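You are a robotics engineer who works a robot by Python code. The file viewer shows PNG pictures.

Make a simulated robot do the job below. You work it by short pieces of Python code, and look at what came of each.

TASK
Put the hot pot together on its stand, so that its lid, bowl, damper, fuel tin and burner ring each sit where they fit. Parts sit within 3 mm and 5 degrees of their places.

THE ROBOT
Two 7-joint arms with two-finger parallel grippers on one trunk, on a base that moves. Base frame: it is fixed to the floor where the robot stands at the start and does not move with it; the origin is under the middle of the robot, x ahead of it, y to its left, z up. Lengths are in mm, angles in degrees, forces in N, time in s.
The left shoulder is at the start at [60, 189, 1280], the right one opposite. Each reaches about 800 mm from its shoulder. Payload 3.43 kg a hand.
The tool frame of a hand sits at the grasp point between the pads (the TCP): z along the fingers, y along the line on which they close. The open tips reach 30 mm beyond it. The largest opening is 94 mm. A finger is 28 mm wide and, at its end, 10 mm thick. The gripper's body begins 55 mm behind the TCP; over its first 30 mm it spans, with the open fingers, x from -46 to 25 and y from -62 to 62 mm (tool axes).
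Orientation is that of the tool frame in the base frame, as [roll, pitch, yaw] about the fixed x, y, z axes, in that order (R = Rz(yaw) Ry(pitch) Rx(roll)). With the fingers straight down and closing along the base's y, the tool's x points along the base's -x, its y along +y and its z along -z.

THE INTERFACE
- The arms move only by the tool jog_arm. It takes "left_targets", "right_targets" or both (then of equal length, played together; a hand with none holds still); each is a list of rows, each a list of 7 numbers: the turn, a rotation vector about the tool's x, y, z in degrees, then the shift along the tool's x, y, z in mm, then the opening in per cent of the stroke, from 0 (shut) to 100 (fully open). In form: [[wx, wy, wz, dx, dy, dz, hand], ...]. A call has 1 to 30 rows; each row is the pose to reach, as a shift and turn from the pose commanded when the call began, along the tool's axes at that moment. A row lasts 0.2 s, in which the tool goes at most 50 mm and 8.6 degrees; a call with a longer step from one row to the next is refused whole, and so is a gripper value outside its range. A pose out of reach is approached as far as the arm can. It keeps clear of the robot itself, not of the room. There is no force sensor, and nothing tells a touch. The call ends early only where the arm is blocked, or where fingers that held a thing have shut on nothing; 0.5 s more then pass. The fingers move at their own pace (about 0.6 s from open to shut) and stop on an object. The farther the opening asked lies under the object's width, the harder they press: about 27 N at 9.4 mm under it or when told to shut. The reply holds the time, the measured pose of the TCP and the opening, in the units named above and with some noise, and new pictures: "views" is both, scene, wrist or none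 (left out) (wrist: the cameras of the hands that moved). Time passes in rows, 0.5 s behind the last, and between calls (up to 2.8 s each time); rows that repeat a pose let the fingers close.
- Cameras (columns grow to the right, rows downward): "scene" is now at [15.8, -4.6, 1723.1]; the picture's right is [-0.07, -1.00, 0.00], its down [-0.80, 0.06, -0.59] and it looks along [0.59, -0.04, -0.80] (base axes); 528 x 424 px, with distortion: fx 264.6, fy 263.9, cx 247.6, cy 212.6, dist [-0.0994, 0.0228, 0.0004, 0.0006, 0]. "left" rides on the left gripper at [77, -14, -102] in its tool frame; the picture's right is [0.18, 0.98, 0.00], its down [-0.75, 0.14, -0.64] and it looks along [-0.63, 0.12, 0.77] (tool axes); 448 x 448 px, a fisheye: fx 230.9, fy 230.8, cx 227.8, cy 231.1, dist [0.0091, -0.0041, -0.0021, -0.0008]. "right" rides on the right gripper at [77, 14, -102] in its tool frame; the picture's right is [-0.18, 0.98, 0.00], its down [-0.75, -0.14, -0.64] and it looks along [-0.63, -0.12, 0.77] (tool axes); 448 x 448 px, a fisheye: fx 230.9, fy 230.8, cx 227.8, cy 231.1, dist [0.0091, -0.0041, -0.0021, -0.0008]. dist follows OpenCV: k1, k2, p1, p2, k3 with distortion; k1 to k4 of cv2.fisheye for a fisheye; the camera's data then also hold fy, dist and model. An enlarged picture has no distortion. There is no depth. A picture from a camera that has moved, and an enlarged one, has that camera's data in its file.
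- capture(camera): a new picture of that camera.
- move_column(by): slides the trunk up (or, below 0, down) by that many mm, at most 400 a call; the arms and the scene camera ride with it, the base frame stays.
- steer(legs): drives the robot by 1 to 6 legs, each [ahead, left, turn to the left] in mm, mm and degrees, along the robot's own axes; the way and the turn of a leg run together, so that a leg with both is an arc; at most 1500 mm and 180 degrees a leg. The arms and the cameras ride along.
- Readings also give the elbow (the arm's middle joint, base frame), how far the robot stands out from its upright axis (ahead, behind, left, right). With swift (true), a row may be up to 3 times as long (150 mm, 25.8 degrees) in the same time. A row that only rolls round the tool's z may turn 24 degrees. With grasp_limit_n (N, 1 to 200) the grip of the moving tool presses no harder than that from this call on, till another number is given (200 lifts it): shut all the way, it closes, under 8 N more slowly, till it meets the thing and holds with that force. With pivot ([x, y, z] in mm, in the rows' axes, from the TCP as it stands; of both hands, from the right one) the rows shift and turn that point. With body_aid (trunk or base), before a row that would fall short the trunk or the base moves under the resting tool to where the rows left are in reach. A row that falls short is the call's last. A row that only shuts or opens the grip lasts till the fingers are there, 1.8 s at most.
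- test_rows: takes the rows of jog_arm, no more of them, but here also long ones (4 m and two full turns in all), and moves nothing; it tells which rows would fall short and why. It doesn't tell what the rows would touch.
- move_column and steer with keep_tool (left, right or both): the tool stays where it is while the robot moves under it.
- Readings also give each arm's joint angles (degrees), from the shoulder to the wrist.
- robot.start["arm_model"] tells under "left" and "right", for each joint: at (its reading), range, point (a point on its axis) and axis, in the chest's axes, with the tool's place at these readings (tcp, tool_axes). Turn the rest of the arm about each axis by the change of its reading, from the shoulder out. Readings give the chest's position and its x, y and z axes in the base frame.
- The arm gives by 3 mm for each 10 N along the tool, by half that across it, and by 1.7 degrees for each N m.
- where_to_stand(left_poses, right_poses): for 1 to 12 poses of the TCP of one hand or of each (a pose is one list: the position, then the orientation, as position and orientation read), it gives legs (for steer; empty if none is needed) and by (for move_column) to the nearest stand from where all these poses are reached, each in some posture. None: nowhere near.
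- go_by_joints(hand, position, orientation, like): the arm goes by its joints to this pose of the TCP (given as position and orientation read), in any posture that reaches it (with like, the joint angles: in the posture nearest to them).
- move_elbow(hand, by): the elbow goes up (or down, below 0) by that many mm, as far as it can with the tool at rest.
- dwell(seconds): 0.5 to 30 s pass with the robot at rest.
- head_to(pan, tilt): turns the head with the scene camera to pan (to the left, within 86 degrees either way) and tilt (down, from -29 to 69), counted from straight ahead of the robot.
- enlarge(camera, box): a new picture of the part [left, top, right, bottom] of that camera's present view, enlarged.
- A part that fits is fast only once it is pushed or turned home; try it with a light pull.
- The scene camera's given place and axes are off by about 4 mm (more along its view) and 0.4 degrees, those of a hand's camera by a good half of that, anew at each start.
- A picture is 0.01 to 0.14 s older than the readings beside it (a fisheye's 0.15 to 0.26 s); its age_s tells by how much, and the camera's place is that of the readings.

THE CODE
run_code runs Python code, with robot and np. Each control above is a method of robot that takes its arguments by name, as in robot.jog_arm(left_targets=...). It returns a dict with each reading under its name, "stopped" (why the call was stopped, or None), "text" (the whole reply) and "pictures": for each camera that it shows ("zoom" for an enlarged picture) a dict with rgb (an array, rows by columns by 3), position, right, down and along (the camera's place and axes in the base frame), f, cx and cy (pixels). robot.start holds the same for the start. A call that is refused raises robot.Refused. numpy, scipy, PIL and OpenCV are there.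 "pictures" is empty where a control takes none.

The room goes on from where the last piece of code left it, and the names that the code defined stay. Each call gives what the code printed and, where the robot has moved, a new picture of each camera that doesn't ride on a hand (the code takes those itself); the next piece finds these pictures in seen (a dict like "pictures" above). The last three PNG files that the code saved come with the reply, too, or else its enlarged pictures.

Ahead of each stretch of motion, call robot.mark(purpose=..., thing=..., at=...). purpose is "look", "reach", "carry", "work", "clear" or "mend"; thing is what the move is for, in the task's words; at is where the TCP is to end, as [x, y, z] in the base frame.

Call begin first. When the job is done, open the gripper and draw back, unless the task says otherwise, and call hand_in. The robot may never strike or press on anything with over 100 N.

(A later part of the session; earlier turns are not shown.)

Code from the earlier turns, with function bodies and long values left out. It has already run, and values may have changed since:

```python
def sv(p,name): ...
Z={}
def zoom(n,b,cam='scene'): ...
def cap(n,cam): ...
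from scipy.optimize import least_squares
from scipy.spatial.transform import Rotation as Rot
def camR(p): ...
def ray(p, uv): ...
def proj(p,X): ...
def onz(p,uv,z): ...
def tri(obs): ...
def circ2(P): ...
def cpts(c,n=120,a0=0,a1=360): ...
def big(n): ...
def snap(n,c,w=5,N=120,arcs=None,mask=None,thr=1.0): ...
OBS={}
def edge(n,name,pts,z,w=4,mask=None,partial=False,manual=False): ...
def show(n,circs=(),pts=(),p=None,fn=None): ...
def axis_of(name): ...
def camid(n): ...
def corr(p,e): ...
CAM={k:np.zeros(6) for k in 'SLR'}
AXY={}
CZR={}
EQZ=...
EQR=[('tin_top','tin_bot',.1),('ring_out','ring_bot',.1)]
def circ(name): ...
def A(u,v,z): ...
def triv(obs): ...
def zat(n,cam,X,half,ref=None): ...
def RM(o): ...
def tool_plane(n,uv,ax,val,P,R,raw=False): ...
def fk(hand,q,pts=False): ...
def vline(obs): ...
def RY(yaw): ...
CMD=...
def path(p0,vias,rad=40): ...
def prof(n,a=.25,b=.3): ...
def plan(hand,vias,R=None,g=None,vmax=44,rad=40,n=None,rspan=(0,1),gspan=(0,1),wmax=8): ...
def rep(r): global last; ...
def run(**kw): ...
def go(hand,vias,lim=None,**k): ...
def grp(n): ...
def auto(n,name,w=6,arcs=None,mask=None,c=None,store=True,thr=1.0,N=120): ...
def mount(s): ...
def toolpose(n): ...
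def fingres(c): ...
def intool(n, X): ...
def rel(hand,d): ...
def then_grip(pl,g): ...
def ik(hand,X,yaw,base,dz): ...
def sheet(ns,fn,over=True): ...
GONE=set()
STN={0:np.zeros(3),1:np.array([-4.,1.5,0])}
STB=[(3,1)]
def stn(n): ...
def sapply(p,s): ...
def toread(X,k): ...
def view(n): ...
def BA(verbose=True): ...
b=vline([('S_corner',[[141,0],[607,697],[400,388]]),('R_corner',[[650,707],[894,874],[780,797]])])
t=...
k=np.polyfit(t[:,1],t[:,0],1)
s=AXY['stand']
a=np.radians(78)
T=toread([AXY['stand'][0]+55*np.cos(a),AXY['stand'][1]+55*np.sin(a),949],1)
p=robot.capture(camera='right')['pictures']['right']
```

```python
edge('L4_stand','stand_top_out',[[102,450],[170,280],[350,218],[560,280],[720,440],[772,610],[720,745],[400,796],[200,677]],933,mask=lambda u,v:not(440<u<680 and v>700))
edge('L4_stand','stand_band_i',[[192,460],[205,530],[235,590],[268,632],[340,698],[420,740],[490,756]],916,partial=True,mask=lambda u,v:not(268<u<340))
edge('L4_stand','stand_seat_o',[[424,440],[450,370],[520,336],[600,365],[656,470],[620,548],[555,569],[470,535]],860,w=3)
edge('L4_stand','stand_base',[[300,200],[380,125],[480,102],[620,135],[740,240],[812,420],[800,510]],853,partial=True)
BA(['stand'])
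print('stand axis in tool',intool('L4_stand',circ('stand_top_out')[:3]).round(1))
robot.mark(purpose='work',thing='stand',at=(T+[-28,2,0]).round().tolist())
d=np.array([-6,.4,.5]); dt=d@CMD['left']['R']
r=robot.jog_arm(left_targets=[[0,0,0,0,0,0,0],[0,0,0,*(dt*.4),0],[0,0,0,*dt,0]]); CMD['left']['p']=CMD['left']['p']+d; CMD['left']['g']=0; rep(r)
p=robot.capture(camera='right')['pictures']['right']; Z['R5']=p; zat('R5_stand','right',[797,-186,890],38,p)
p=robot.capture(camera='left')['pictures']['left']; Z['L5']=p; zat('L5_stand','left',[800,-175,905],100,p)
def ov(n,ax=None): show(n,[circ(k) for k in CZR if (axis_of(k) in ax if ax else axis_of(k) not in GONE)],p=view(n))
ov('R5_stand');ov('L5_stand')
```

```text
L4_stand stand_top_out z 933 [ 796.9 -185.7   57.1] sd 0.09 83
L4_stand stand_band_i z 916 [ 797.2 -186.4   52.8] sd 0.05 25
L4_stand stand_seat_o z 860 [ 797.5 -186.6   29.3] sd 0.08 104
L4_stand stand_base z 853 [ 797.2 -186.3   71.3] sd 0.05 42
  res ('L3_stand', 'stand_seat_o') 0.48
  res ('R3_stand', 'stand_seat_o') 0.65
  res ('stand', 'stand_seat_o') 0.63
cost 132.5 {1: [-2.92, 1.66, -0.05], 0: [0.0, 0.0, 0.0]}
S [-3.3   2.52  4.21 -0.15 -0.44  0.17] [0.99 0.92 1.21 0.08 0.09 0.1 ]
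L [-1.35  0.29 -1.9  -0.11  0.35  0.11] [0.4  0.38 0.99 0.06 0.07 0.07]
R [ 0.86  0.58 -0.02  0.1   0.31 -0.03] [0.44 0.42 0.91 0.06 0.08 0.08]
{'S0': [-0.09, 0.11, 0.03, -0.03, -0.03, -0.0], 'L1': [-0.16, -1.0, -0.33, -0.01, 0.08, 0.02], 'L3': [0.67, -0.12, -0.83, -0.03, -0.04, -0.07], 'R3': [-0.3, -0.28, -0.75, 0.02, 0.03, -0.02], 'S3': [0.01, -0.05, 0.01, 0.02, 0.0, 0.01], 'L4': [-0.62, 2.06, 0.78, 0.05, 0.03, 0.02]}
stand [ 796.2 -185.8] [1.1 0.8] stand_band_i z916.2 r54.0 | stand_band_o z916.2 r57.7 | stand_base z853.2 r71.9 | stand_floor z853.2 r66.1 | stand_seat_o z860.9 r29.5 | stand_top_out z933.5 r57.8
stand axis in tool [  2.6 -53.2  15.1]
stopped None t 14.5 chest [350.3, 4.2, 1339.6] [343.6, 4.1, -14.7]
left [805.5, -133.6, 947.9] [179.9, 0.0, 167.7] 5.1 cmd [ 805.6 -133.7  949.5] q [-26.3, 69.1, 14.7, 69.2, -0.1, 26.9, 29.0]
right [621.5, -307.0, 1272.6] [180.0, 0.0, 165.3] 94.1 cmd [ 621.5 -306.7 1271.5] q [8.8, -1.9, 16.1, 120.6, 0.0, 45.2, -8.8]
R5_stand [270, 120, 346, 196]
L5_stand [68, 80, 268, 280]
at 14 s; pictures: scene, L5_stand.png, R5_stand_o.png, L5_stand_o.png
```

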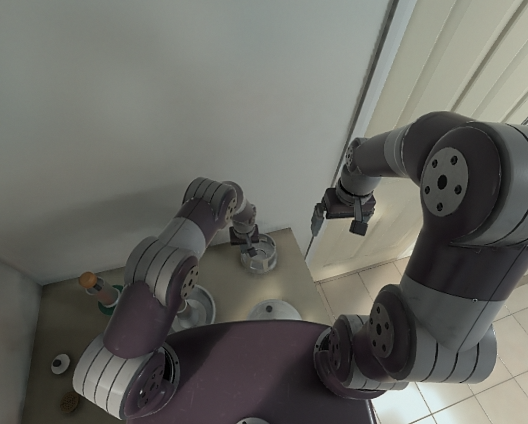

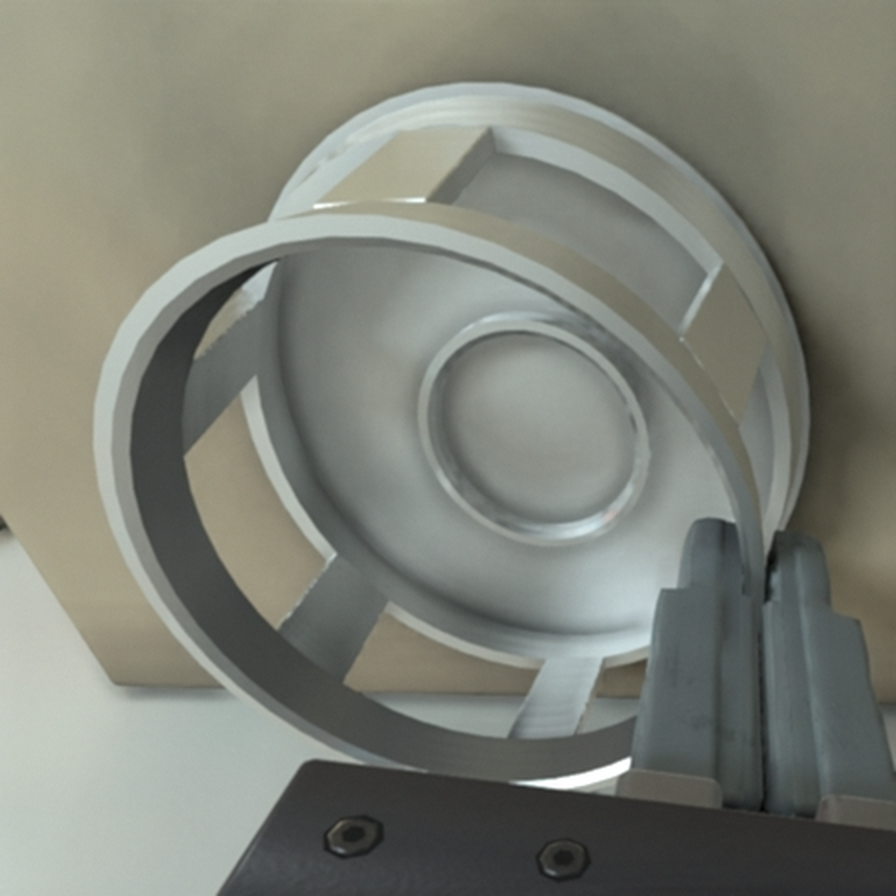

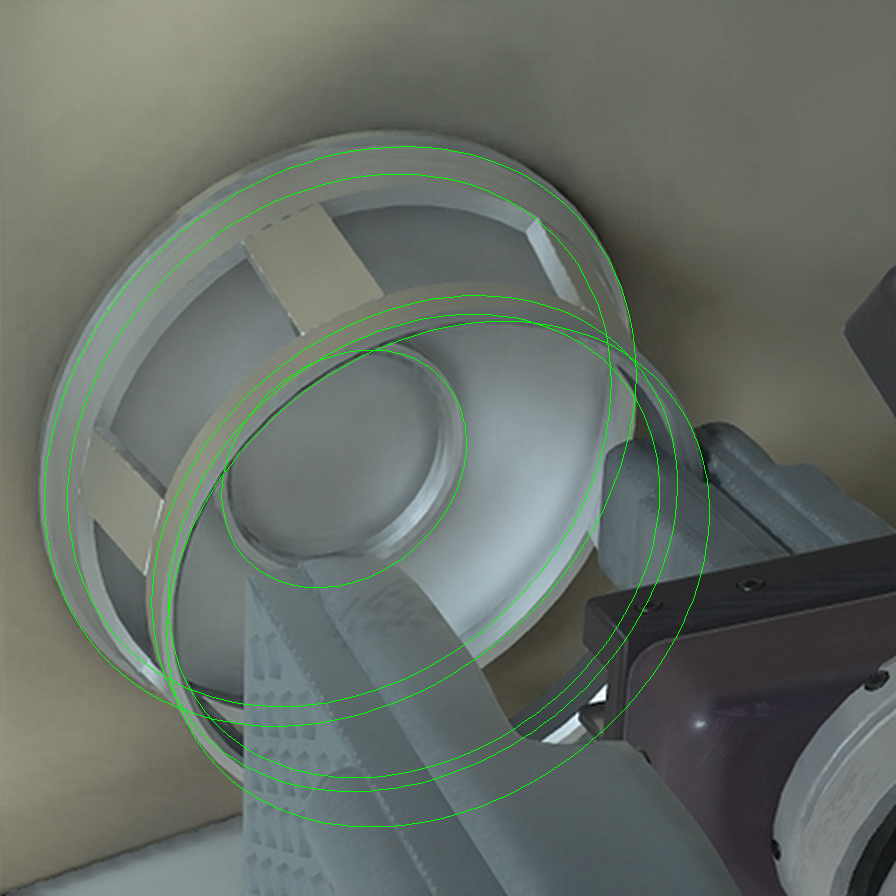

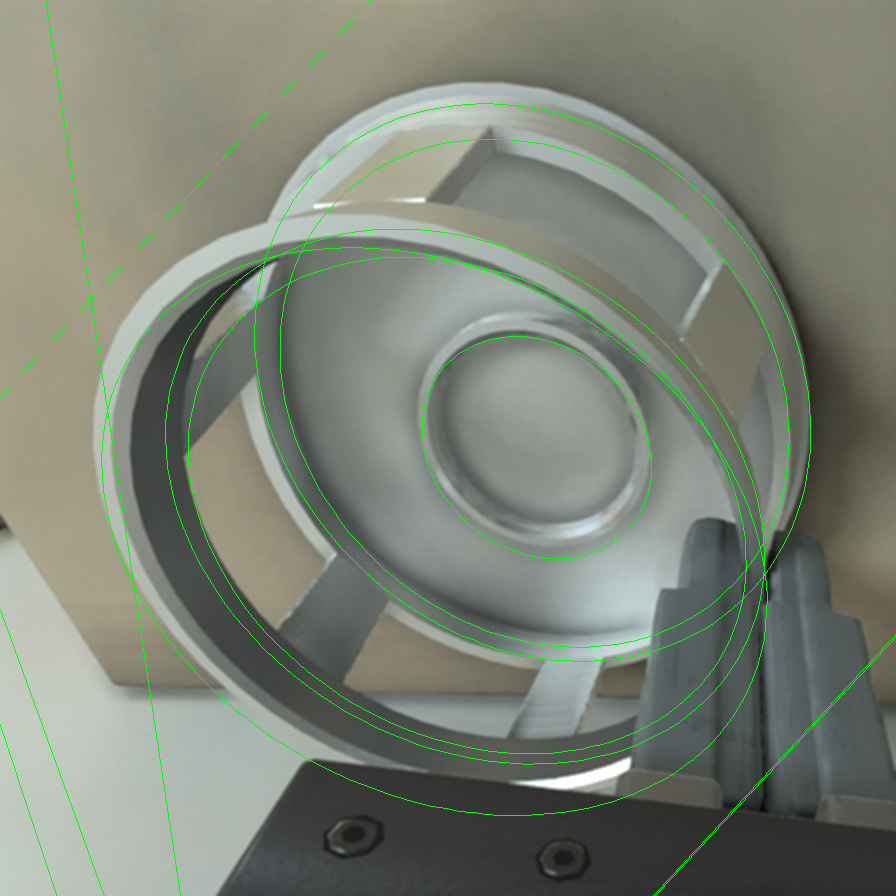

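```python
r=go('left',[CMD['left']['p']+[-21,1.3,.3]],vmax=8)
p=robot.capture(camera='right')['pictures']['right']; Z['R6']=p; zat('R6_stand','right',[775,-186,890],38,p)
p=robot.capture(camera='left')['pictures']['left']; Z['L6']=p; zat('L6_stand','left',[778,-175,905],100,p)
def clone(src,dst,xy,dz=0,names=None):
    AXY[dst]=np.array(xy,float)
    for k in list(CZR):
        if axis_of(k)==src:
            n=dst+'_'+(k.split('_',1)[1] if k.startswith(src+'_') else k); CZR[n]=CZR[k]+[dz,0]; EQR.append((n,k,.05))
            if dz==0: EQZ.append((n,k,.1))
    GONE.add(src)
clone('stand','st2',AXY['stand']+[-25.5,1.5]); GONE.add('tin')
ov('R6_stand',['st2']);ov('L6_stand',['st2'])
```

```text
4 rows
stopped None t 15.6 chest [350.2, 4.3, 1339.6] [343.6, 4.1, -14.7]
left [782.9, -131.8, 948.1] [-180.0, 0.0, 167.7] 5.1 cmd [ 784.6 -132.4  949.8] q [-28.0, 66.4, 16.9, 73.1, 0.0, 23.6, 30.7]
right [621.5, -306.9, 1272.6] [180.0, 0.0, 165.3] 94.1 cmd [ 621.5 -306.7 1271.5] q [8.8, -1.8, 16.1, 120.5, 0.0, 45.2, -8.8]
R6_stand [267, 112, 343, 188]
L6_stand [67, 78, 267, 278]
at 16 s; pictures: scene, L6_stand.png, R6_stand_o.png, L6_stand_o.png
```

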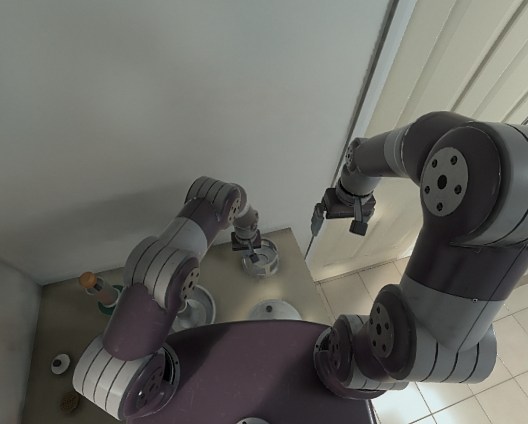

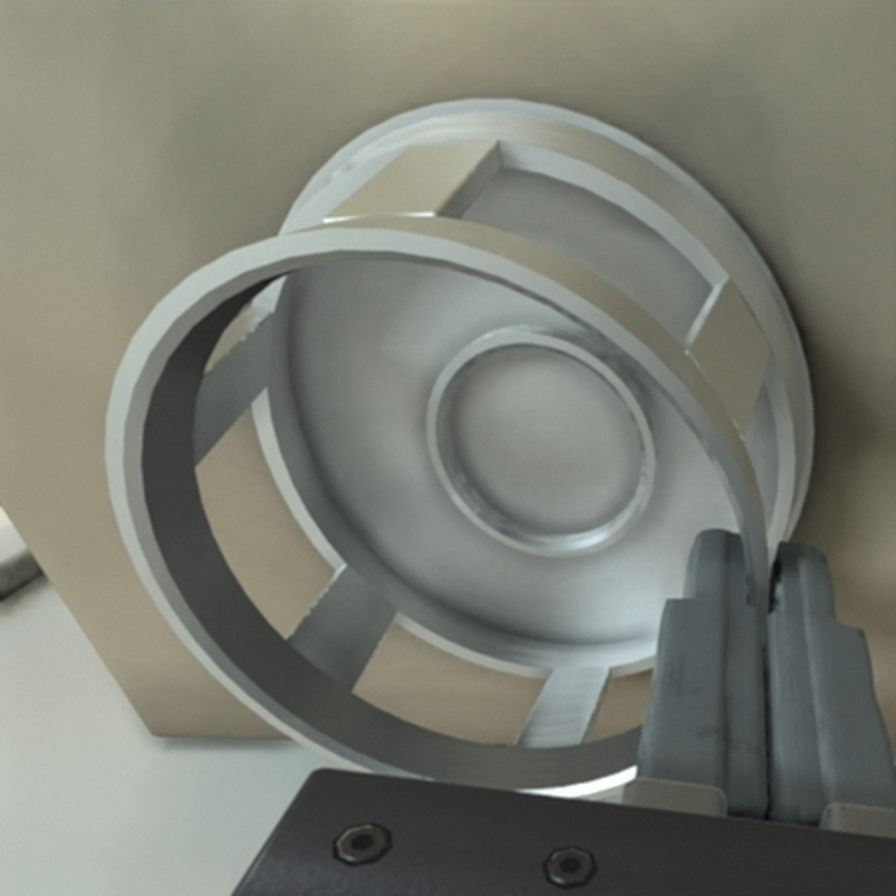

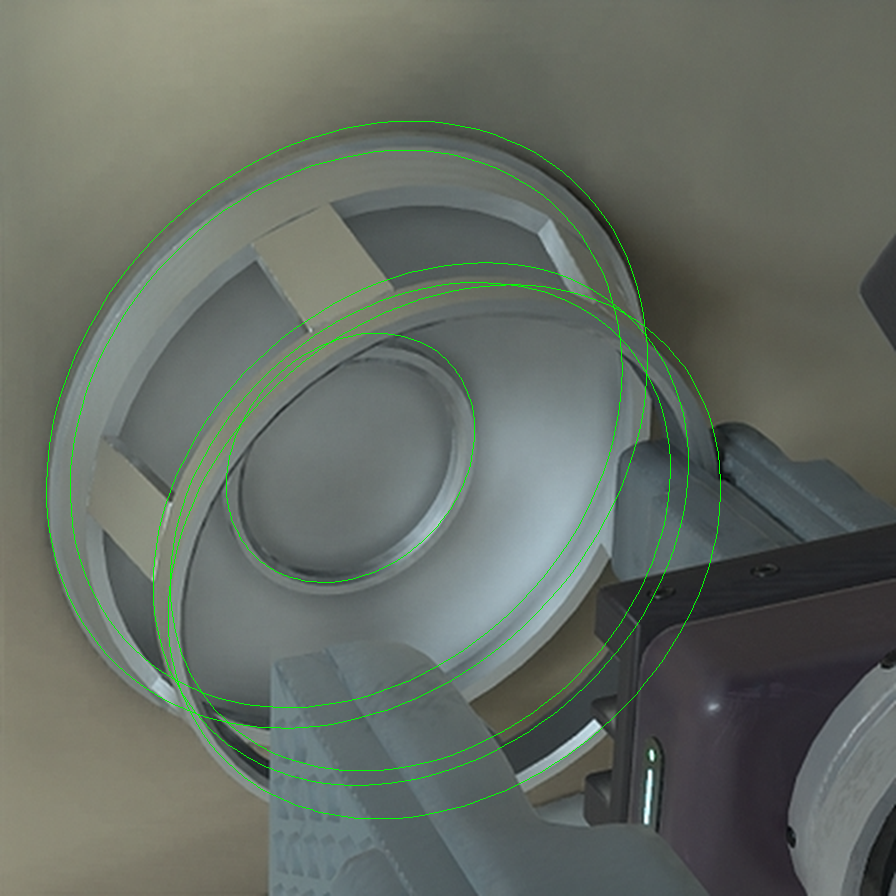

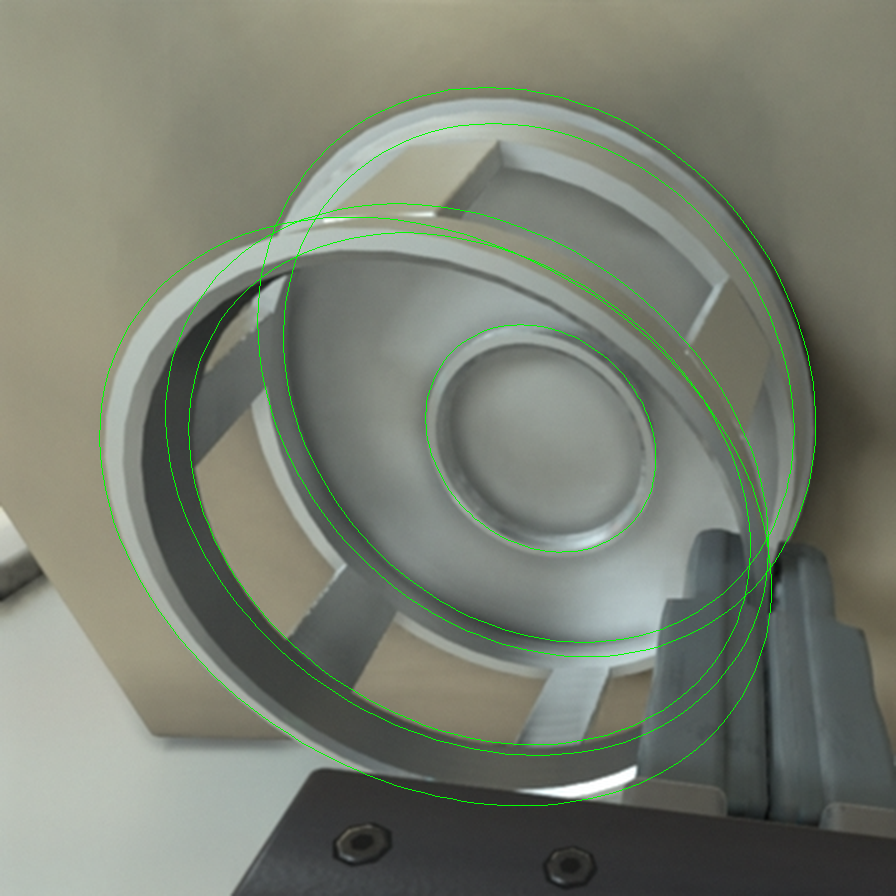

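```python
def grip_then(hand,g,vias,**k):
    g0=CMD[hand]['g']; CMD[hand]['g']=g
    try: rows,new=plan(hand,vias,**k)
    finally: CMD[hand]['g']=g0
    return [[0,0,0,0,0,0,g/94*100]]+rows,new
def drive(leg):
    b0=np.array(last['robot x, y, heading']); r=robot.steer(legs=[leg]); b1=np.array(r['robot x, y, heading'])
    Rd=Rot.from_euler('z',b1[2]-b0[2],degrees=True).as_matrix()
    for h in CMD: CMD[h]['p']=Rd@(CMD[h]['p']-[*b0[:2],0])+[*b1[:2],0]; CMD[h]['R']=Rd@CMD[h]['R']
    rep(r); assert not r['stopped']; return r
def ok(r): assert r and not r['stopped'], 'stopped'
robot.mark(purpose='clear',thing='stand',at=[775,-110,1020])
ok(run(left=grip_then('left',22,[CMD['left']['p']+[0,0,45],[775,-110,1020]],rad=20,vmax=25)))
robot.mark(purpose='mend',thing='fuel tin',at=[478,148,890])
drive([-190,0,0])
STN[2]=STN[1].copy(); STB.append((7,2))
T=toread([*AXY['tinB'],935],2)
ok(go('left',[T+[0,0,55],T],g=74,rad=45,gspan=(0,.7)))
p=cap('L7','left'); zat('L7_tin','left',[478,148,870],60,p); ov('L7_tin',['tinB'])
```

```text
6 rows
stopped None t 17.4 chest [349.8, 4.7, 1339.6] [343.6, 4.1, -14.7]
left [774.4, -108.2, 1019.8] [-180.0, 0.0, 167.7] 22.2 cmd [ 775. -110. 1020.] q [-26.4, 51.2, 19.3, 85.9, 0.1, 23.5, 28.9]
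right [621.4, -306.6, 1272.6] [180.0, 0.0, 165.3] 94.1 cmd [ 621.5 -306.7 1271.5] q [8.8, -1.7, 16.1, 120.5, 0.0, 45.2, -8.8]
stopped None t 19.4 chest [166.9, 54.0, 1340.3] [170.6, 59.0, -14.9]
left [590.6, -60.3, 1020.5] [179.9, 0.1, 167.8] 22.2 cmd [ 601.6  -56.6 1020. ] q [-26.5, 51.1, 19.4, 86.0, 0.0, 23.5, 29.2]
right [435.3, -258.9, 1273.3] [180.0, 0.1, 165.2] 94.1 cmd [ 447.5 -252.8 1271.5] q [8.8, -1.9, 16.1, 120.6, 0.0, 45.2, -8.9]
9 rows
stopped None t 21.7 chest [169.2, 54.6, 1340.3] [170.8, 58.9, -14.9]
left [469.1, 144.6, 937.4] [-180.0, -0.2, 167.7] 74.1 cmd [478.3 147.4 935. ] q [-6.2, 50.0, 40.3, 112.0, -0.3, -22.2, 8.9]
right [438.7, -258.5, 1272.6] [-179.9, 0.0, 165.3] 94.1 cmd [ 447.5 -252.8 1271.5] q [8.8, -2.4, 17.2, 119.8, 0.0, 45.5, -8.8]
L7 {'position': array([ 392.6,  147.6, 1039.3]), 'right': array([ 0.0326,  0.9994, -0.0013]), 'down': array([ 0.7676, -0.0243,  0.6405]), 'along': array([ 0.64  , -0.0218, -0.768 ]), 'f': 230.9, 'cx': 227.8, 'cy': 231.1, 'fy': 230.8, 'dist': array([ 0.0091, -0.0041, -0.0021, -0.0008]), 'model': 'fisheye', 'age_s': 0.187} (448, 448, 3)
L7_tin [171, 118, 291, 238]
at 22 s; pictures: scene, L7.png, L7_tin.png, L7_tin_o.png
```

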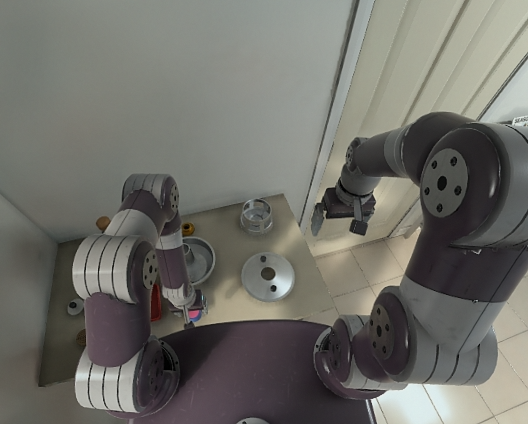

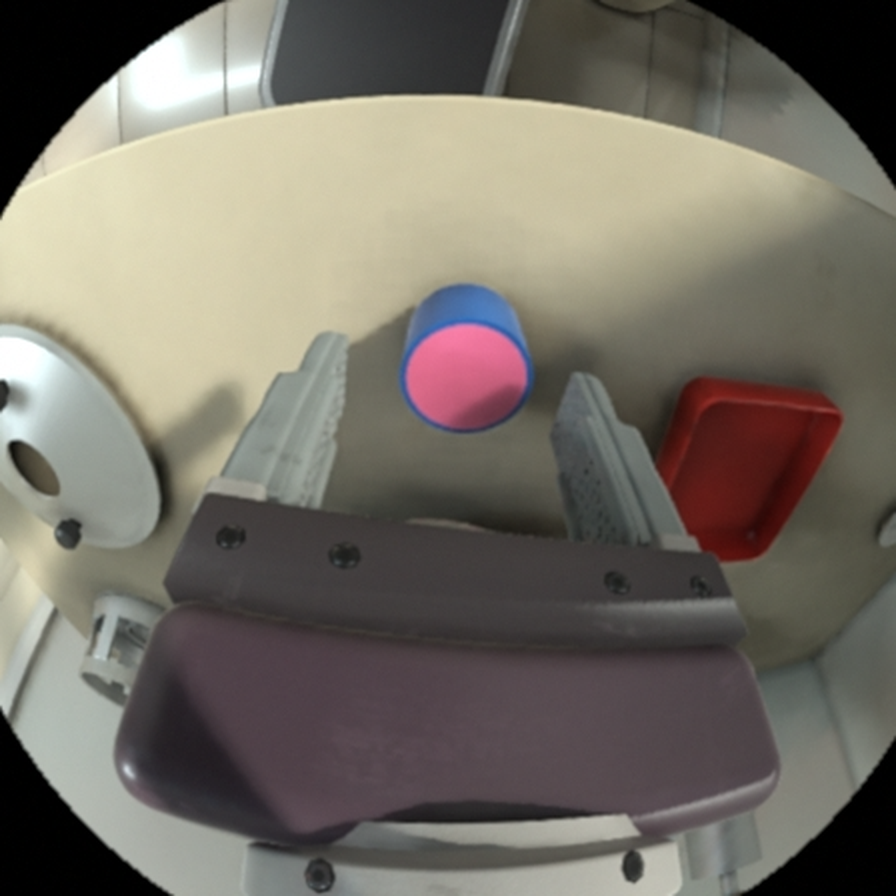

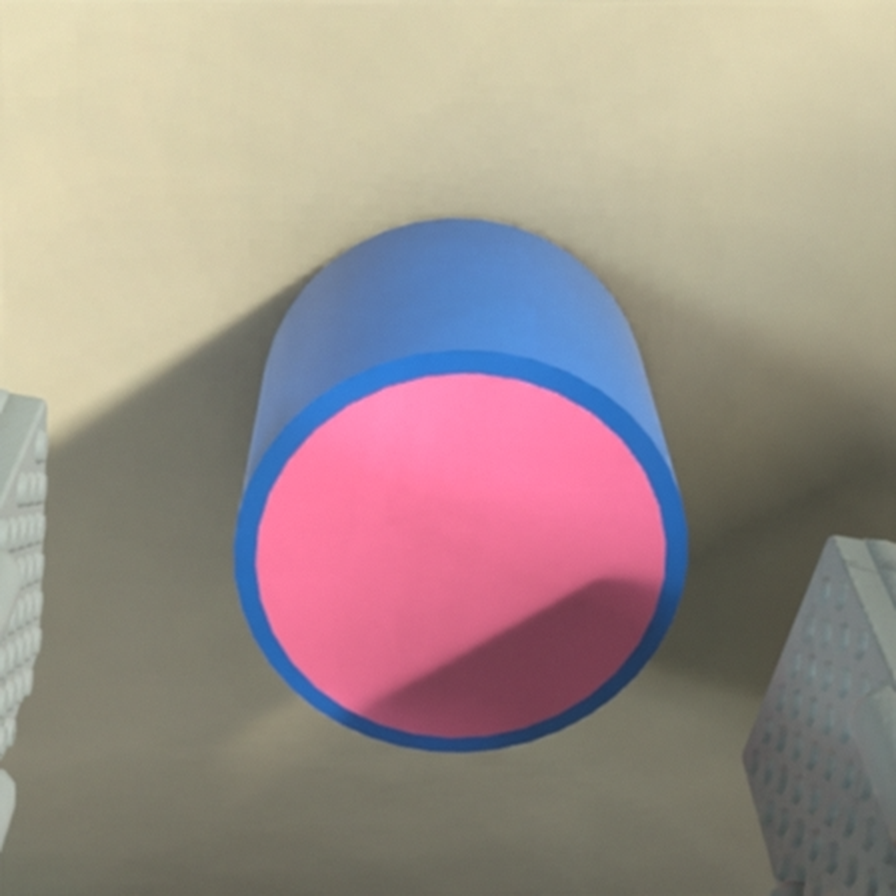

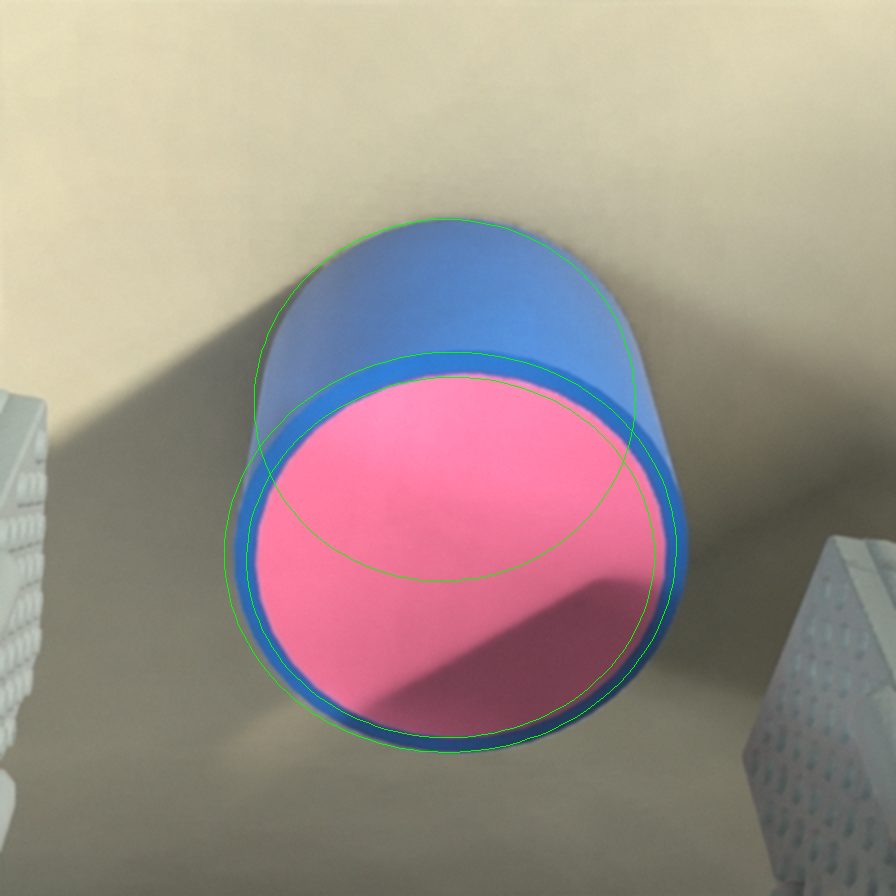

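```python
def toolcam(n):
    P,R=toolpose(n); q=corr(Z[n],CAM[camid(n)]); q['position']=(q['position']-P)@R
    for k in('right','down','along'): q[k]=q[k]@R
    return q
def fitbody(obs,ref,x0,tilt=True,frame='tool',tilt0=(0,0),fixz=False):
    # obs: [(view,name,edges)]; returns centre of circle `ref`, and tilt
    sg=-1 if frame=='tool' else 1; D=[]
    for n,name,e in obs:
        q=toolcam(n) if frame=='tool' else view(n); D.append((q['position'],ray(q,e),CZR[name][0]-CZR[ref][0],CZR[name][1]))
    def f(x):
        tt=x[3:] if tilt else tilt0; a=np.array([np.tan(np.radians(tt[0])),np.tan(np.radians(tt[1])),sg]); a/=np.linalg.norm(a); o=[]
        for c,d,h,r in D:
            C=x[:3]+a*h; t=((C-c)@a)/(d@a); V=c+d*t[:,None]-C; rr=np.linalg.norm(V,axis=1); w=np.abs(d@a)/np.hypot(d@a,(d*V).sum(1)/rr); o.append((rr-r)*w)
        if fixz: o.append([(x[2]-x0[2])*100])
        return np.concatenate(o)
    s=least_squares(f,np.r_[x0,tilt0] if tilt else np.array(x0,float),loss='soft_l1',f_scale=.2); print(ref,frame,s.x.round(2),'rms %.2f'%np.sqrt(np.mean(s.fun**2))); return s.x
def sync(h):
    r=robot.capture(camera=h)['pictures'][h]; n=h[0].upper()+'99'; Z[n]=r; P,R=toolpose(n); CMD[h]['p']=(P+np.array(last[h+'_position']))/2
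sync('left');sync('right')
o=[('L7_tin',k,auto('L7_tin',k,8,c=np.array(circ(k))+[0,1.2,0,0],arcs=a)) for k,a in(('tinB_pink',None),('tinB_top',None),('tinB_bot',[(120,240)]))]
x=fitbody(o,'tinB_top',[0,0,48],tilt=False); fitbody(o,'tinB_top',[0,0,48])
ok(run(left=then_grip(plan('left',[rel('left',[x[0],x[1],18]),rel('left',[x[0],x[1],x[2]-1.5])],vmax=18,rad=12),0)))
p=robot.capture(camera='left')['pictures']['left']; zoom('L8_tin',[160,130,300,270],'left')
ok(go('left',[rel('left',[0,0,-12])],vmax=5))
zoom('L9_tin',[160,130,300,270],'left'); zat('S9_tin','scene',[478,148,880],20)
```

```text
L7_tin tinB_pink [475.3 150.4 890.   22.6] sd 0.05 113
L7_tin tinB_top [475.3 150.4 889.7  25. ] sd 0.03 112
L7_tin tinB_bot [475.4 150.4 849.1  25. ] sd 0.02 36
tinB_top tool [-6.15  5.12 47.04] rms 0.07
tinB_top tool [-6.13  5.12 47.08  0.26 -0.1 ] rms 0.04
5 rows
stopped None t 23.8 chest [169.1, 54.7, 1340.3] [170.8, 58.9, -14.9]
left [477.0, 147.4, 892.1] [-179.9, -0.1, 167.8] 49.5 cmd [477.  148.5 891.8] q [-4.8, 59.1, 40.5, 102.9, -0.4, -22.6, 7.8]
right [439.0, -258.6, 1272.4] [-179.9, 0.0, 165.3] 94.1 cmd [ 438.8 -259.  1273. ] q [8.8, -2.3, 17.2, 119.7, 0.0, 45.5, -8.8]
L8_tin {'position': array([399.4, 150.1, 994. ]), 'right': array([ 0.0294,  0.9995, -0.0015]), 'down': array([ 0.7672, -0.0216,  0.6411]), 'along': array([ 0.6407, -0.02  , -0.7675]), 'f': 669.1, 'cx': 216.2, 'cy': 327.1, 'age_s': 0.197} (448, 448, 3)
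4 rows
stopped None t 24.9 chest [169.5, 54.6, 1340.2] [170.8, 58.9, -14.9]
left [476.5, 147.9, 903.3] [-179.9, 0.1, 167.7] 49.5 cmd [477.  148.5 903.8] q [-4.9, 56.8, 40.7, 105.0, -0.2, -22.6, 7.6]
right [438.8, -258.2, 1273.2] [-179.9, 0.0, 165.3] 94.1 cmd [ 438.8 -259.  1273. ] q [8.8, -2.4, 17.1, 119.8, 0.0, 45.5, -8.8]
L9_tin {'position': array([ 397.9,  149.8, 1004. ]), 'right': array([ 0.0286,  0.9995, -0.0043]), 'down': array([ 0.7662, -0.0192,  0.6423]), 'along': array([ 0.642 , -0.0216, -0.7664]), 'f': 669.1, 'cx': 216.2, 'cy': 327.1, 'age_s': 0.194} (448, 448, 3)
S9_tin [164, 292, 214, 332]
at 25 s; pictures: scene, L8_tin.png, L9_tin.png, S9_tin.png
```

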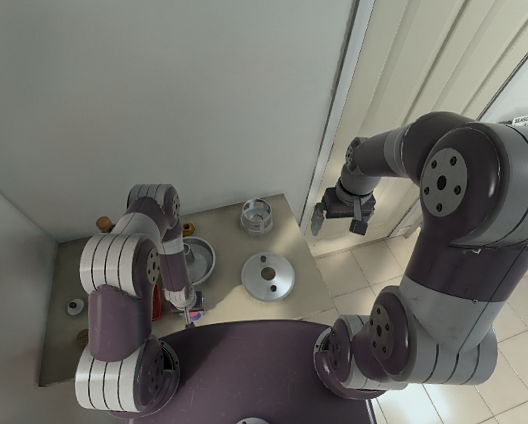

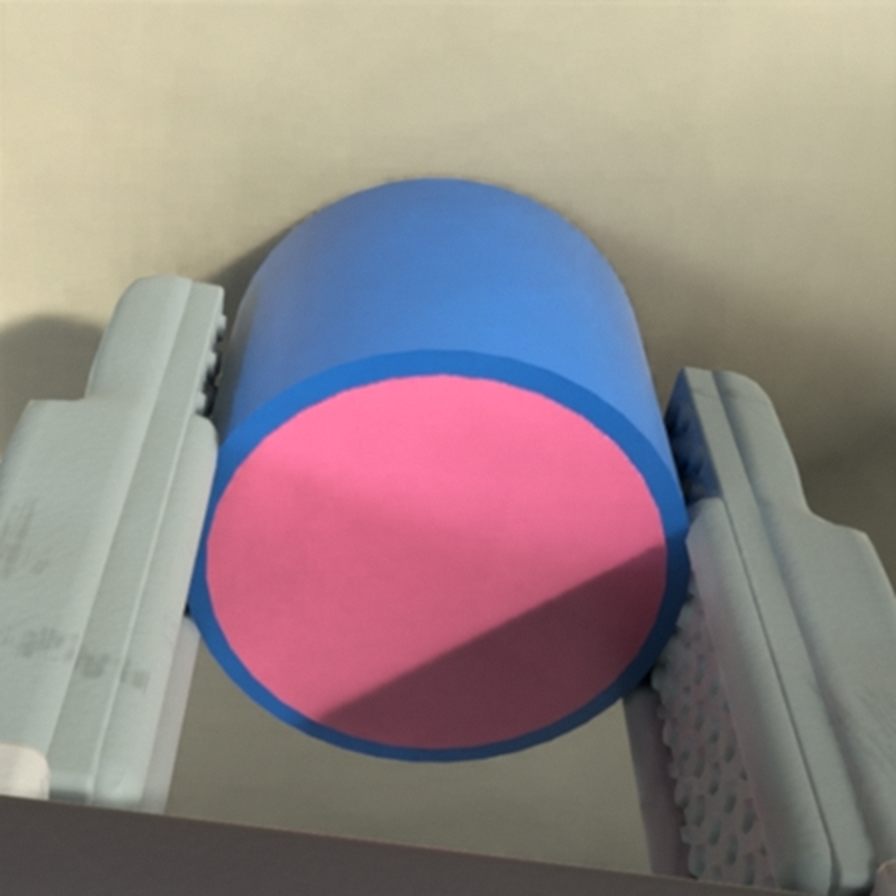

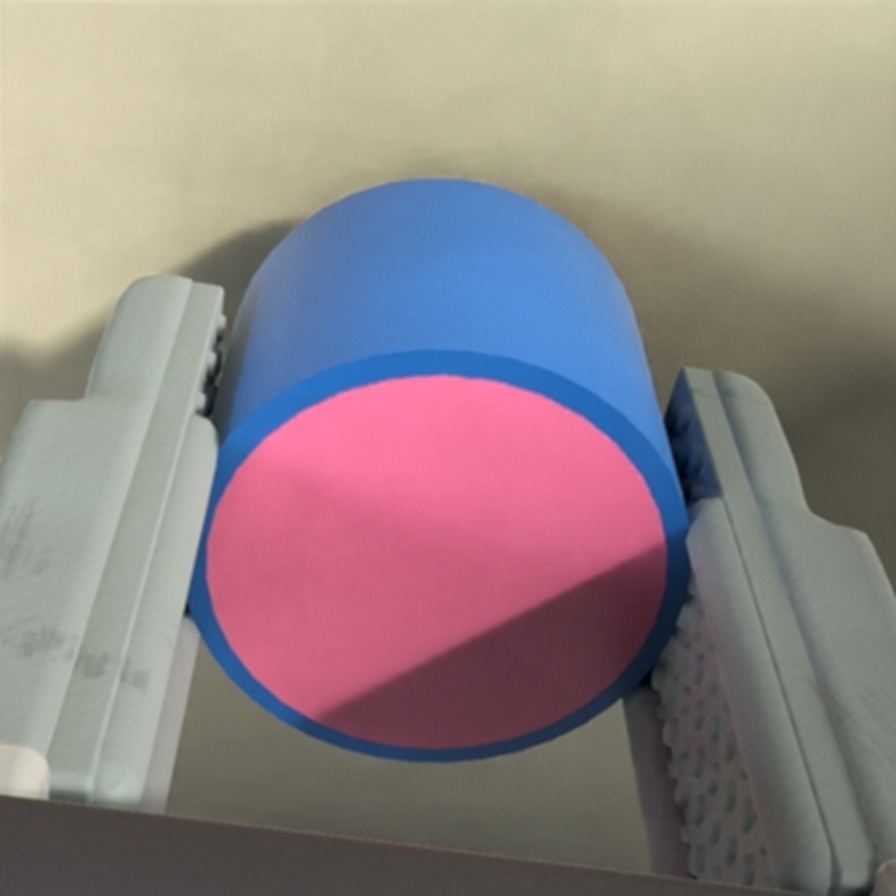

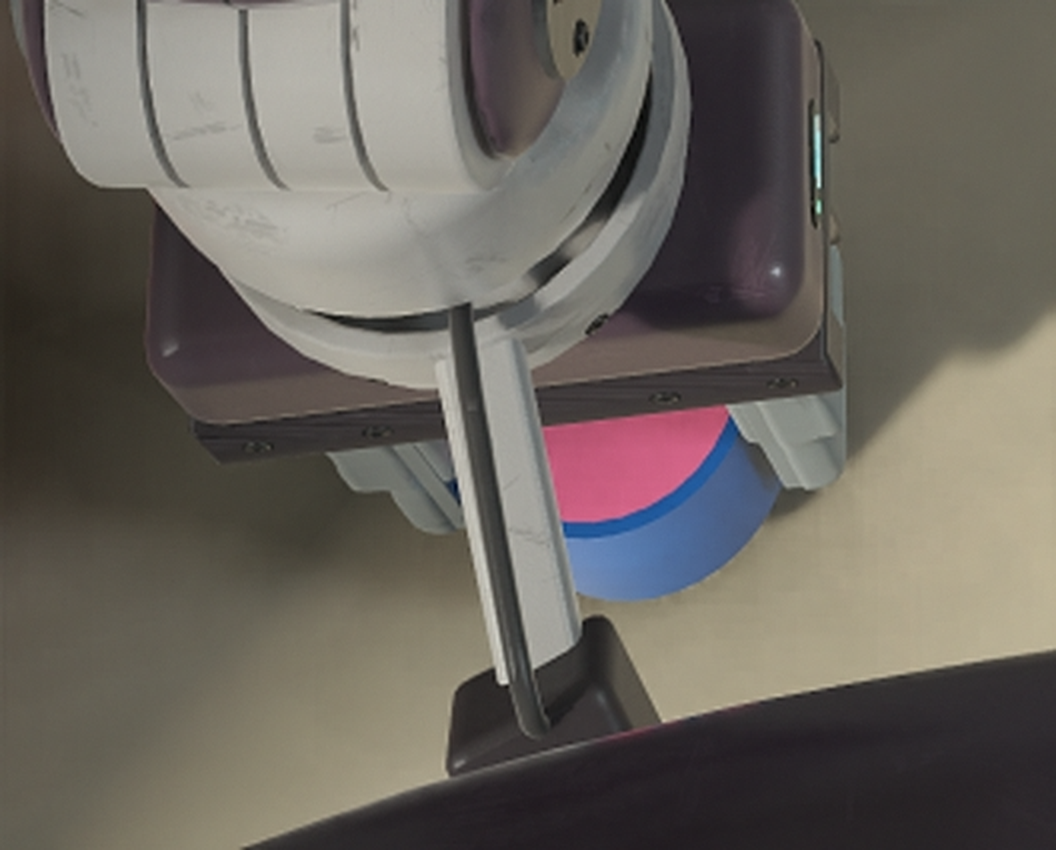

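```python
def drive(leg):
    a0=np.array(last['chest axes'])[0]; r=robot.steer(legs=[leg]); a1=np.array(r['chest axes'])[0]
    if leg[2]:
        Rd=Rot.from_euler('z',np.arctan2(a1[1],a1[0])-np.arctan2(a0[1],a0[0])).as_matrix()
        for h in CMD: CMD[h]['R']=Rd@CMD[h]['R']
    rep(r); sync('left'); sync('right'); assert not r['stopped']; return r
robot.mark(purpose='carry',thing='fuel tin',at=[773,-185,895])
ok(go('left',[[477,148,975],[590,-137,992]],rad=50)); assert last['left_grip_width']>45
drive([187,0,0]); assert last['left_grip_width']>45
p=cap('L10','left'); zoom('L10_stand',[140,80,330,270],'left')
p=robot.capture(camera='right')['pictures']['right']; Z['R10']=p; zat('R10_stand','right',[775,-186,910],45,p)
```

```text
12 rows
stopped None t 27.7 chest [168.7, 51.8, 1339.8] [170.8, 58.9, -14.9]
left [590.0, -136.5, 991.1] [179.9, -0.2, 167.7] 49.5 cmd [ 590. -137.  992.] q [-33.6, 64.9, 12.0, 71.9, 0.0, 31.3, 36.2]
right [438.2, -260.0, 1272.0] [180.0, 0.0, 165.3] 94.1 cmd [ 438.8 -259.  1273. ] q [8.8, -2.5, 17.2, 119.9, 0.0, 45.5, -8.8]
stopped None t 29.9 chest [344.9, 5.7, 1339.7] [343.3, 8.1, -15.2]
left [765.1, -185.1, 989.4] [179.9, -0.2, 167.4] 49.5 cmd [ 590. -137.  992.] q [-33.6, 64.7, 12.1, 72.1, 0.0, 31.1, 36.2]
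right [612.6, -308.4, 1273.7] [-180.0, -0.2, 164.8] 94.1 cmd [ 438.8 -259.  1273. ] q [8.8, -2.6, 17.2, 120.0, 0.0, 45.5, -8.9]
L10 {'position': array([ 687. , -184.2, 1092.5]), 'right': array([0.0338, 0.9994, 0.003 ]), 'down': array([ 0.7671, -0.0279,  0.6409]), 'along': array([ 0.6407, -0.0193, -0.7676]), 'f': 230.9, 'cx': 227.8, 'cy': 231.1, 'fy': 230.8, 'dist': array([ 0.0091, -0.0041, -0.0021, -0.0008]), 'model': 'fisheye', 'age_s': 0.178} (448, 448, 3)
L10_stand {'position': array([ 687. , -184.2, 1092.5]), 'right': array([0.0338, 0.9994, 0.003 ]), 'down': array([ 0.7671, -0.0279,  0.6409]), 'along': array([ 0.6407, -0.0193, -0.7676]), 'f': 432.9, 'cx': 204.3, 'cy': 364.5, 'age_s': 0.178} (448, 448, 3)
R10_stand [264, 111, 354, 201]
at 30 s; pictures: scene, L10.png, L10_stand.png, R10_stand.png
```

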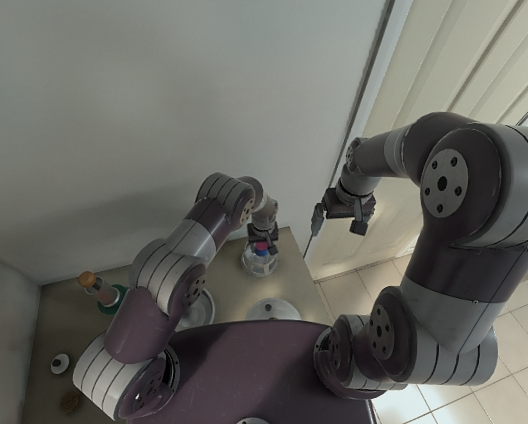

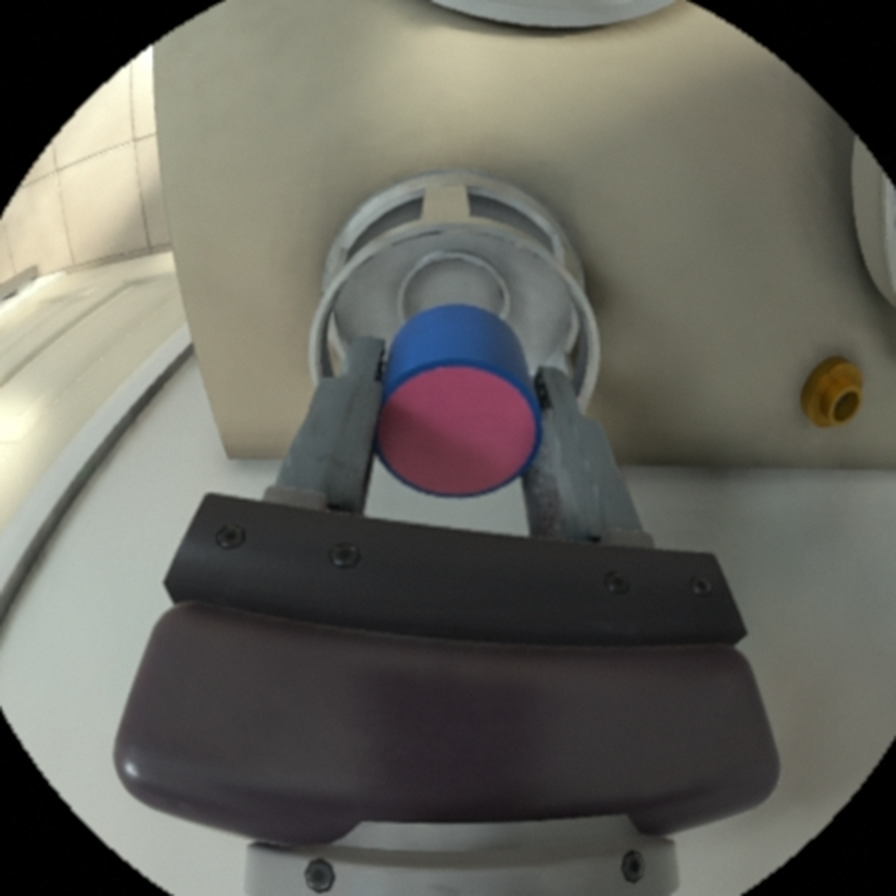

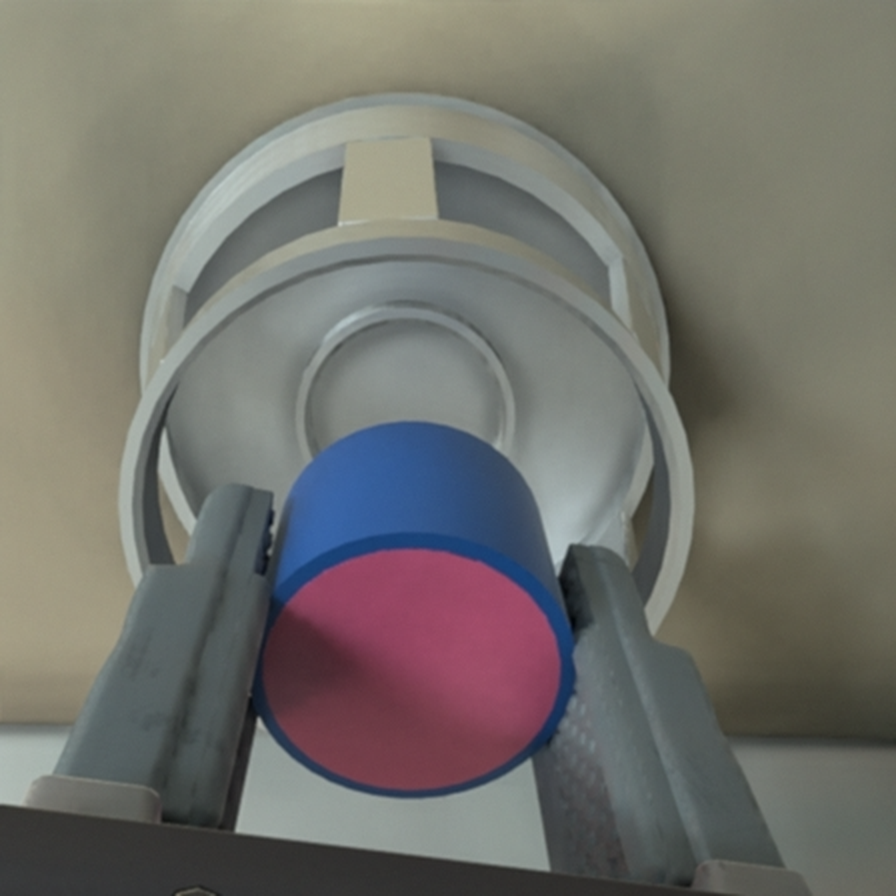

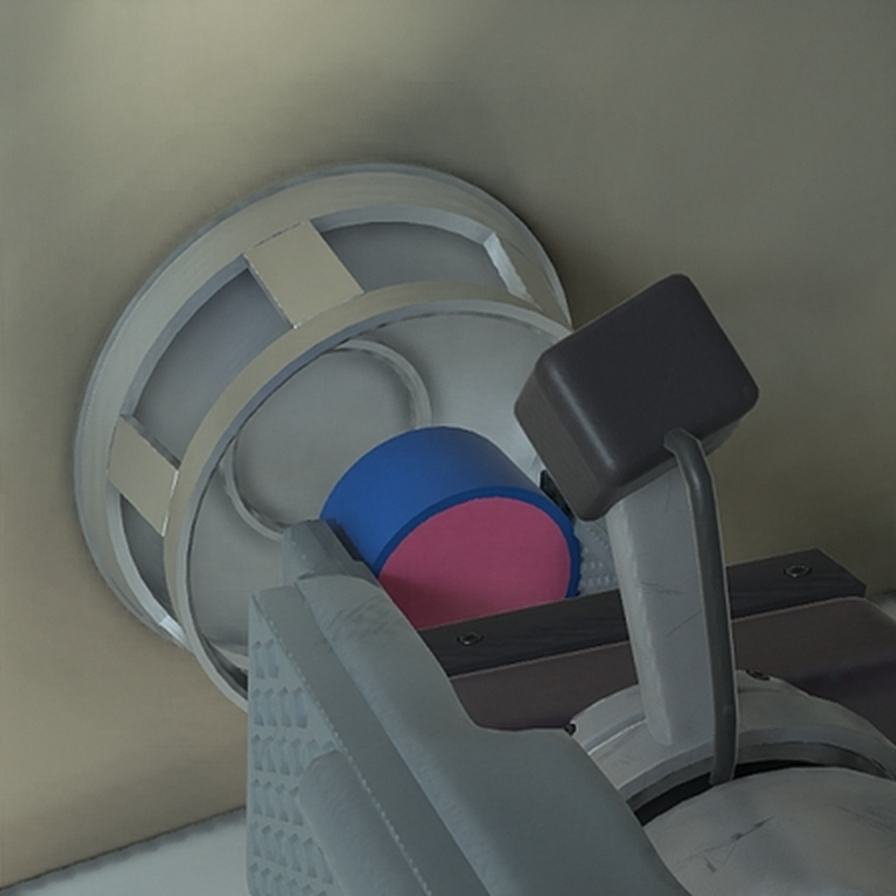

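```python
STN[3]=STN[1].copy(); STB.append((10,3))
def E(n,name,pts,z=None,keep=False,**k):
    edge(n,name,pts,CZR[name][0] if z is None else z,**k); return (n,name,OBS[(n,name)] if keep else OBS.pop((n,name)))
n='L10_stand'
so=[E(n,'st2_top_out',[[119,500],[180,345],[400,236],[620,335],[694,510],[660,620],[135,580]],partial=True,keep=True),
E(n,'st2_base',[[140,370],[180,225],[280,125],[400,93],[540,132],[640,245],[669,350]],partial=True,keep=True),
E(n,'st2_seat_o',[[296,410],[315,350],[360,314],[410,305],[470,325],[508,375],[516,430]],partial=True,keep=True,w=3)]
to=[E(n,'tinB_pink',[[263,665],[415,548],[560,665],[410,790]],z=988),E(n,'tinB_bot',[[290,495],[330,447],[410,421],[490,447],[530,495]],z=948,partial=True)]
xs=fitbody(so,'st2_seat_o',[0,0,130]); xs0=fitbody(so,'st2_seat_o',[0,0,130],tilt=False); xt=fitbody(to,'tinB_bot',[0,0,42])
n='R10_stand'
sr=[E(n,'st2_top_out',[[184,600],[220,470],[320,352],[450,301],[550,317],[200,665],[235,708]],partial=True,keep=True,w=3),E(n,'st2_base',[[78,470],[130,310],[240,205],[380,166],[480,190],[550,260],[105,565]],partial=True,keep=True,w=3)]
tr=[E(n,'tinB_pink',[[382,580],[420,525],[500,497],[555,520],[570,570]],z=988,partial=True),E(n,'tinB_bot',[[322,512],[360,458],[440,427],[490,440]],z=948,partial=True)]
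fitbody(sr,'st2_seat_o',[773,-185,CZR['st2_seat_o'][0]],frame='w',tilt=False,fixz=True); fitbody(tr,'tinB_bot',[765,-185,CZR['st2_seat_o'][0]+xs0[2]-xt[2]],frame='w',tilt=False,fixz=True)
print('shift in world by L',(CMD['left']['R']@(xs[:3]-xt[:3])).round(1),(CMD['left']['R']@(xs0[:3]-xt[:3])).round(1),CMD['left']['p'])
```

```text
L10_stand st2_top_out z 933.5026463156162 [ 773.2 -187.2   57.6] sd 0.07 61
L10_stand st2_base z 853.1972788232307 [ 773.5 -187.6   71.8] sd 0.07 52
L10_stand st2_seat_o z 860.8794459338851 [ 773.5 -187.5   29.4] sd 0.09 53
L10_stand tinB_pink z 988 [ 765.  -186.2   22.3] sd 0.05 115
L10_stand tinB_bot z 948 [ 764.7 -186.2   24.5] sd 0.03 40
st2_seat_o tool [-7.96e+00  6.30e-01  1.28e+02  3.80e-01  8.00e-02] rms 0.08
st2_seat_o tool [ -7.85   0.65 128.07] rms 0.19
tinB_bot tool [ 0.09 -0.11 42.59  0.28 -0.28] rms 0.04
R10_stand st2_top_out z 933.5026463156162 [ 775.9 -185.1   59.4] sd 0.37 41
R10_stand st2_base z 853.1972788232307 [ 772.8 -186.8   71.3] sd 0.39 49
R10_stand tinB_pink z 988 [ 763.6 -187.    22.6] sd 0.04 49
R10_stand tinB_bot z 948 [ 763.2 -187.    24.9] sd 0.04 36
st2_seat_o w [ 771.56 -181.29  860.88] rms 0.59
tinB_bot w [ 761.66 -181.82  946.36] rms 0.09
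shift in world by L [  8.   -1.  -85.4] [  7.9  -0.9 -85.5] [ 765.18710007 -185.82126409  989.93717403]
at 30 s; pictures: none, as the robot has not moved
```

```python
ok(go('left',[rel('left',[-8,.75,22]),rel('left',[-8,.75,80])],vmax=22,rad=15))
p=robot.capture(camera='left')['pictures']['left']; Z['L11']=p; zoom('L11_stand',[110,90,350,300],'left')
p=robot.capture(camera='right')['pictures']['right']; Z['R11']=p; zat('R11_stand','right',[770,-186,880],32,p)
zoom('L11_seat',[175,130,285,220],'left')
```

```text
5 rows
stopped None t 31.3 chest [344.5, 3.8, 1341.5] [343.1, 8.2, -15.2]
left [772.7, -185.4, 910.3] [179.9, -0.2, 167.4] 49.5 cmd [ 773.2 -186.8  909.9] q [-32.9, 80.0, 10.5, 59.0, 0.0, 30.5, 35.5]
right [612.1, -308.3, 1273.8] [-180.0, -0.2, 164.8] 94.1 cmd [ 612.2 -307.3 1273.3] q [8.8, -2.5, 17.2, 119.9, 0.0, 45.5, -8.9]
L11_stand {'position': array([ 695.1, -184.8, 1011. ]), 'right': array([0.0364, 0.9993, 0.0018]), 'down': array([ 0.767 , -0.0291,  0.6411]), 'along': array([ 0.6406, -0.022 , -0.7675]), 'f': 336.1, 'cx': 218.7, 'cy': 299.0, 'age_s': 0.191} (448, 448, 3)
R11_stand [272, 117, 336, 181]
L11_seat {'position': array([ 695.1, -184.8, 1011. ]), 'right': array([0.0364, 0.9993, 0.0018]), 'down': array([ 0.767 , -0.0291,  0.6411]), 'along': array([ 0.6406, -0.022 , -0.7675]), 'f': 863.5, 'cx': 214.4, 'cy': 450.9, 'age_s': 0.191} (448, 448, 3)
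at 31 s; pictures: scene, L11_stand.png, R11_stand.png, L11_seat.png
```

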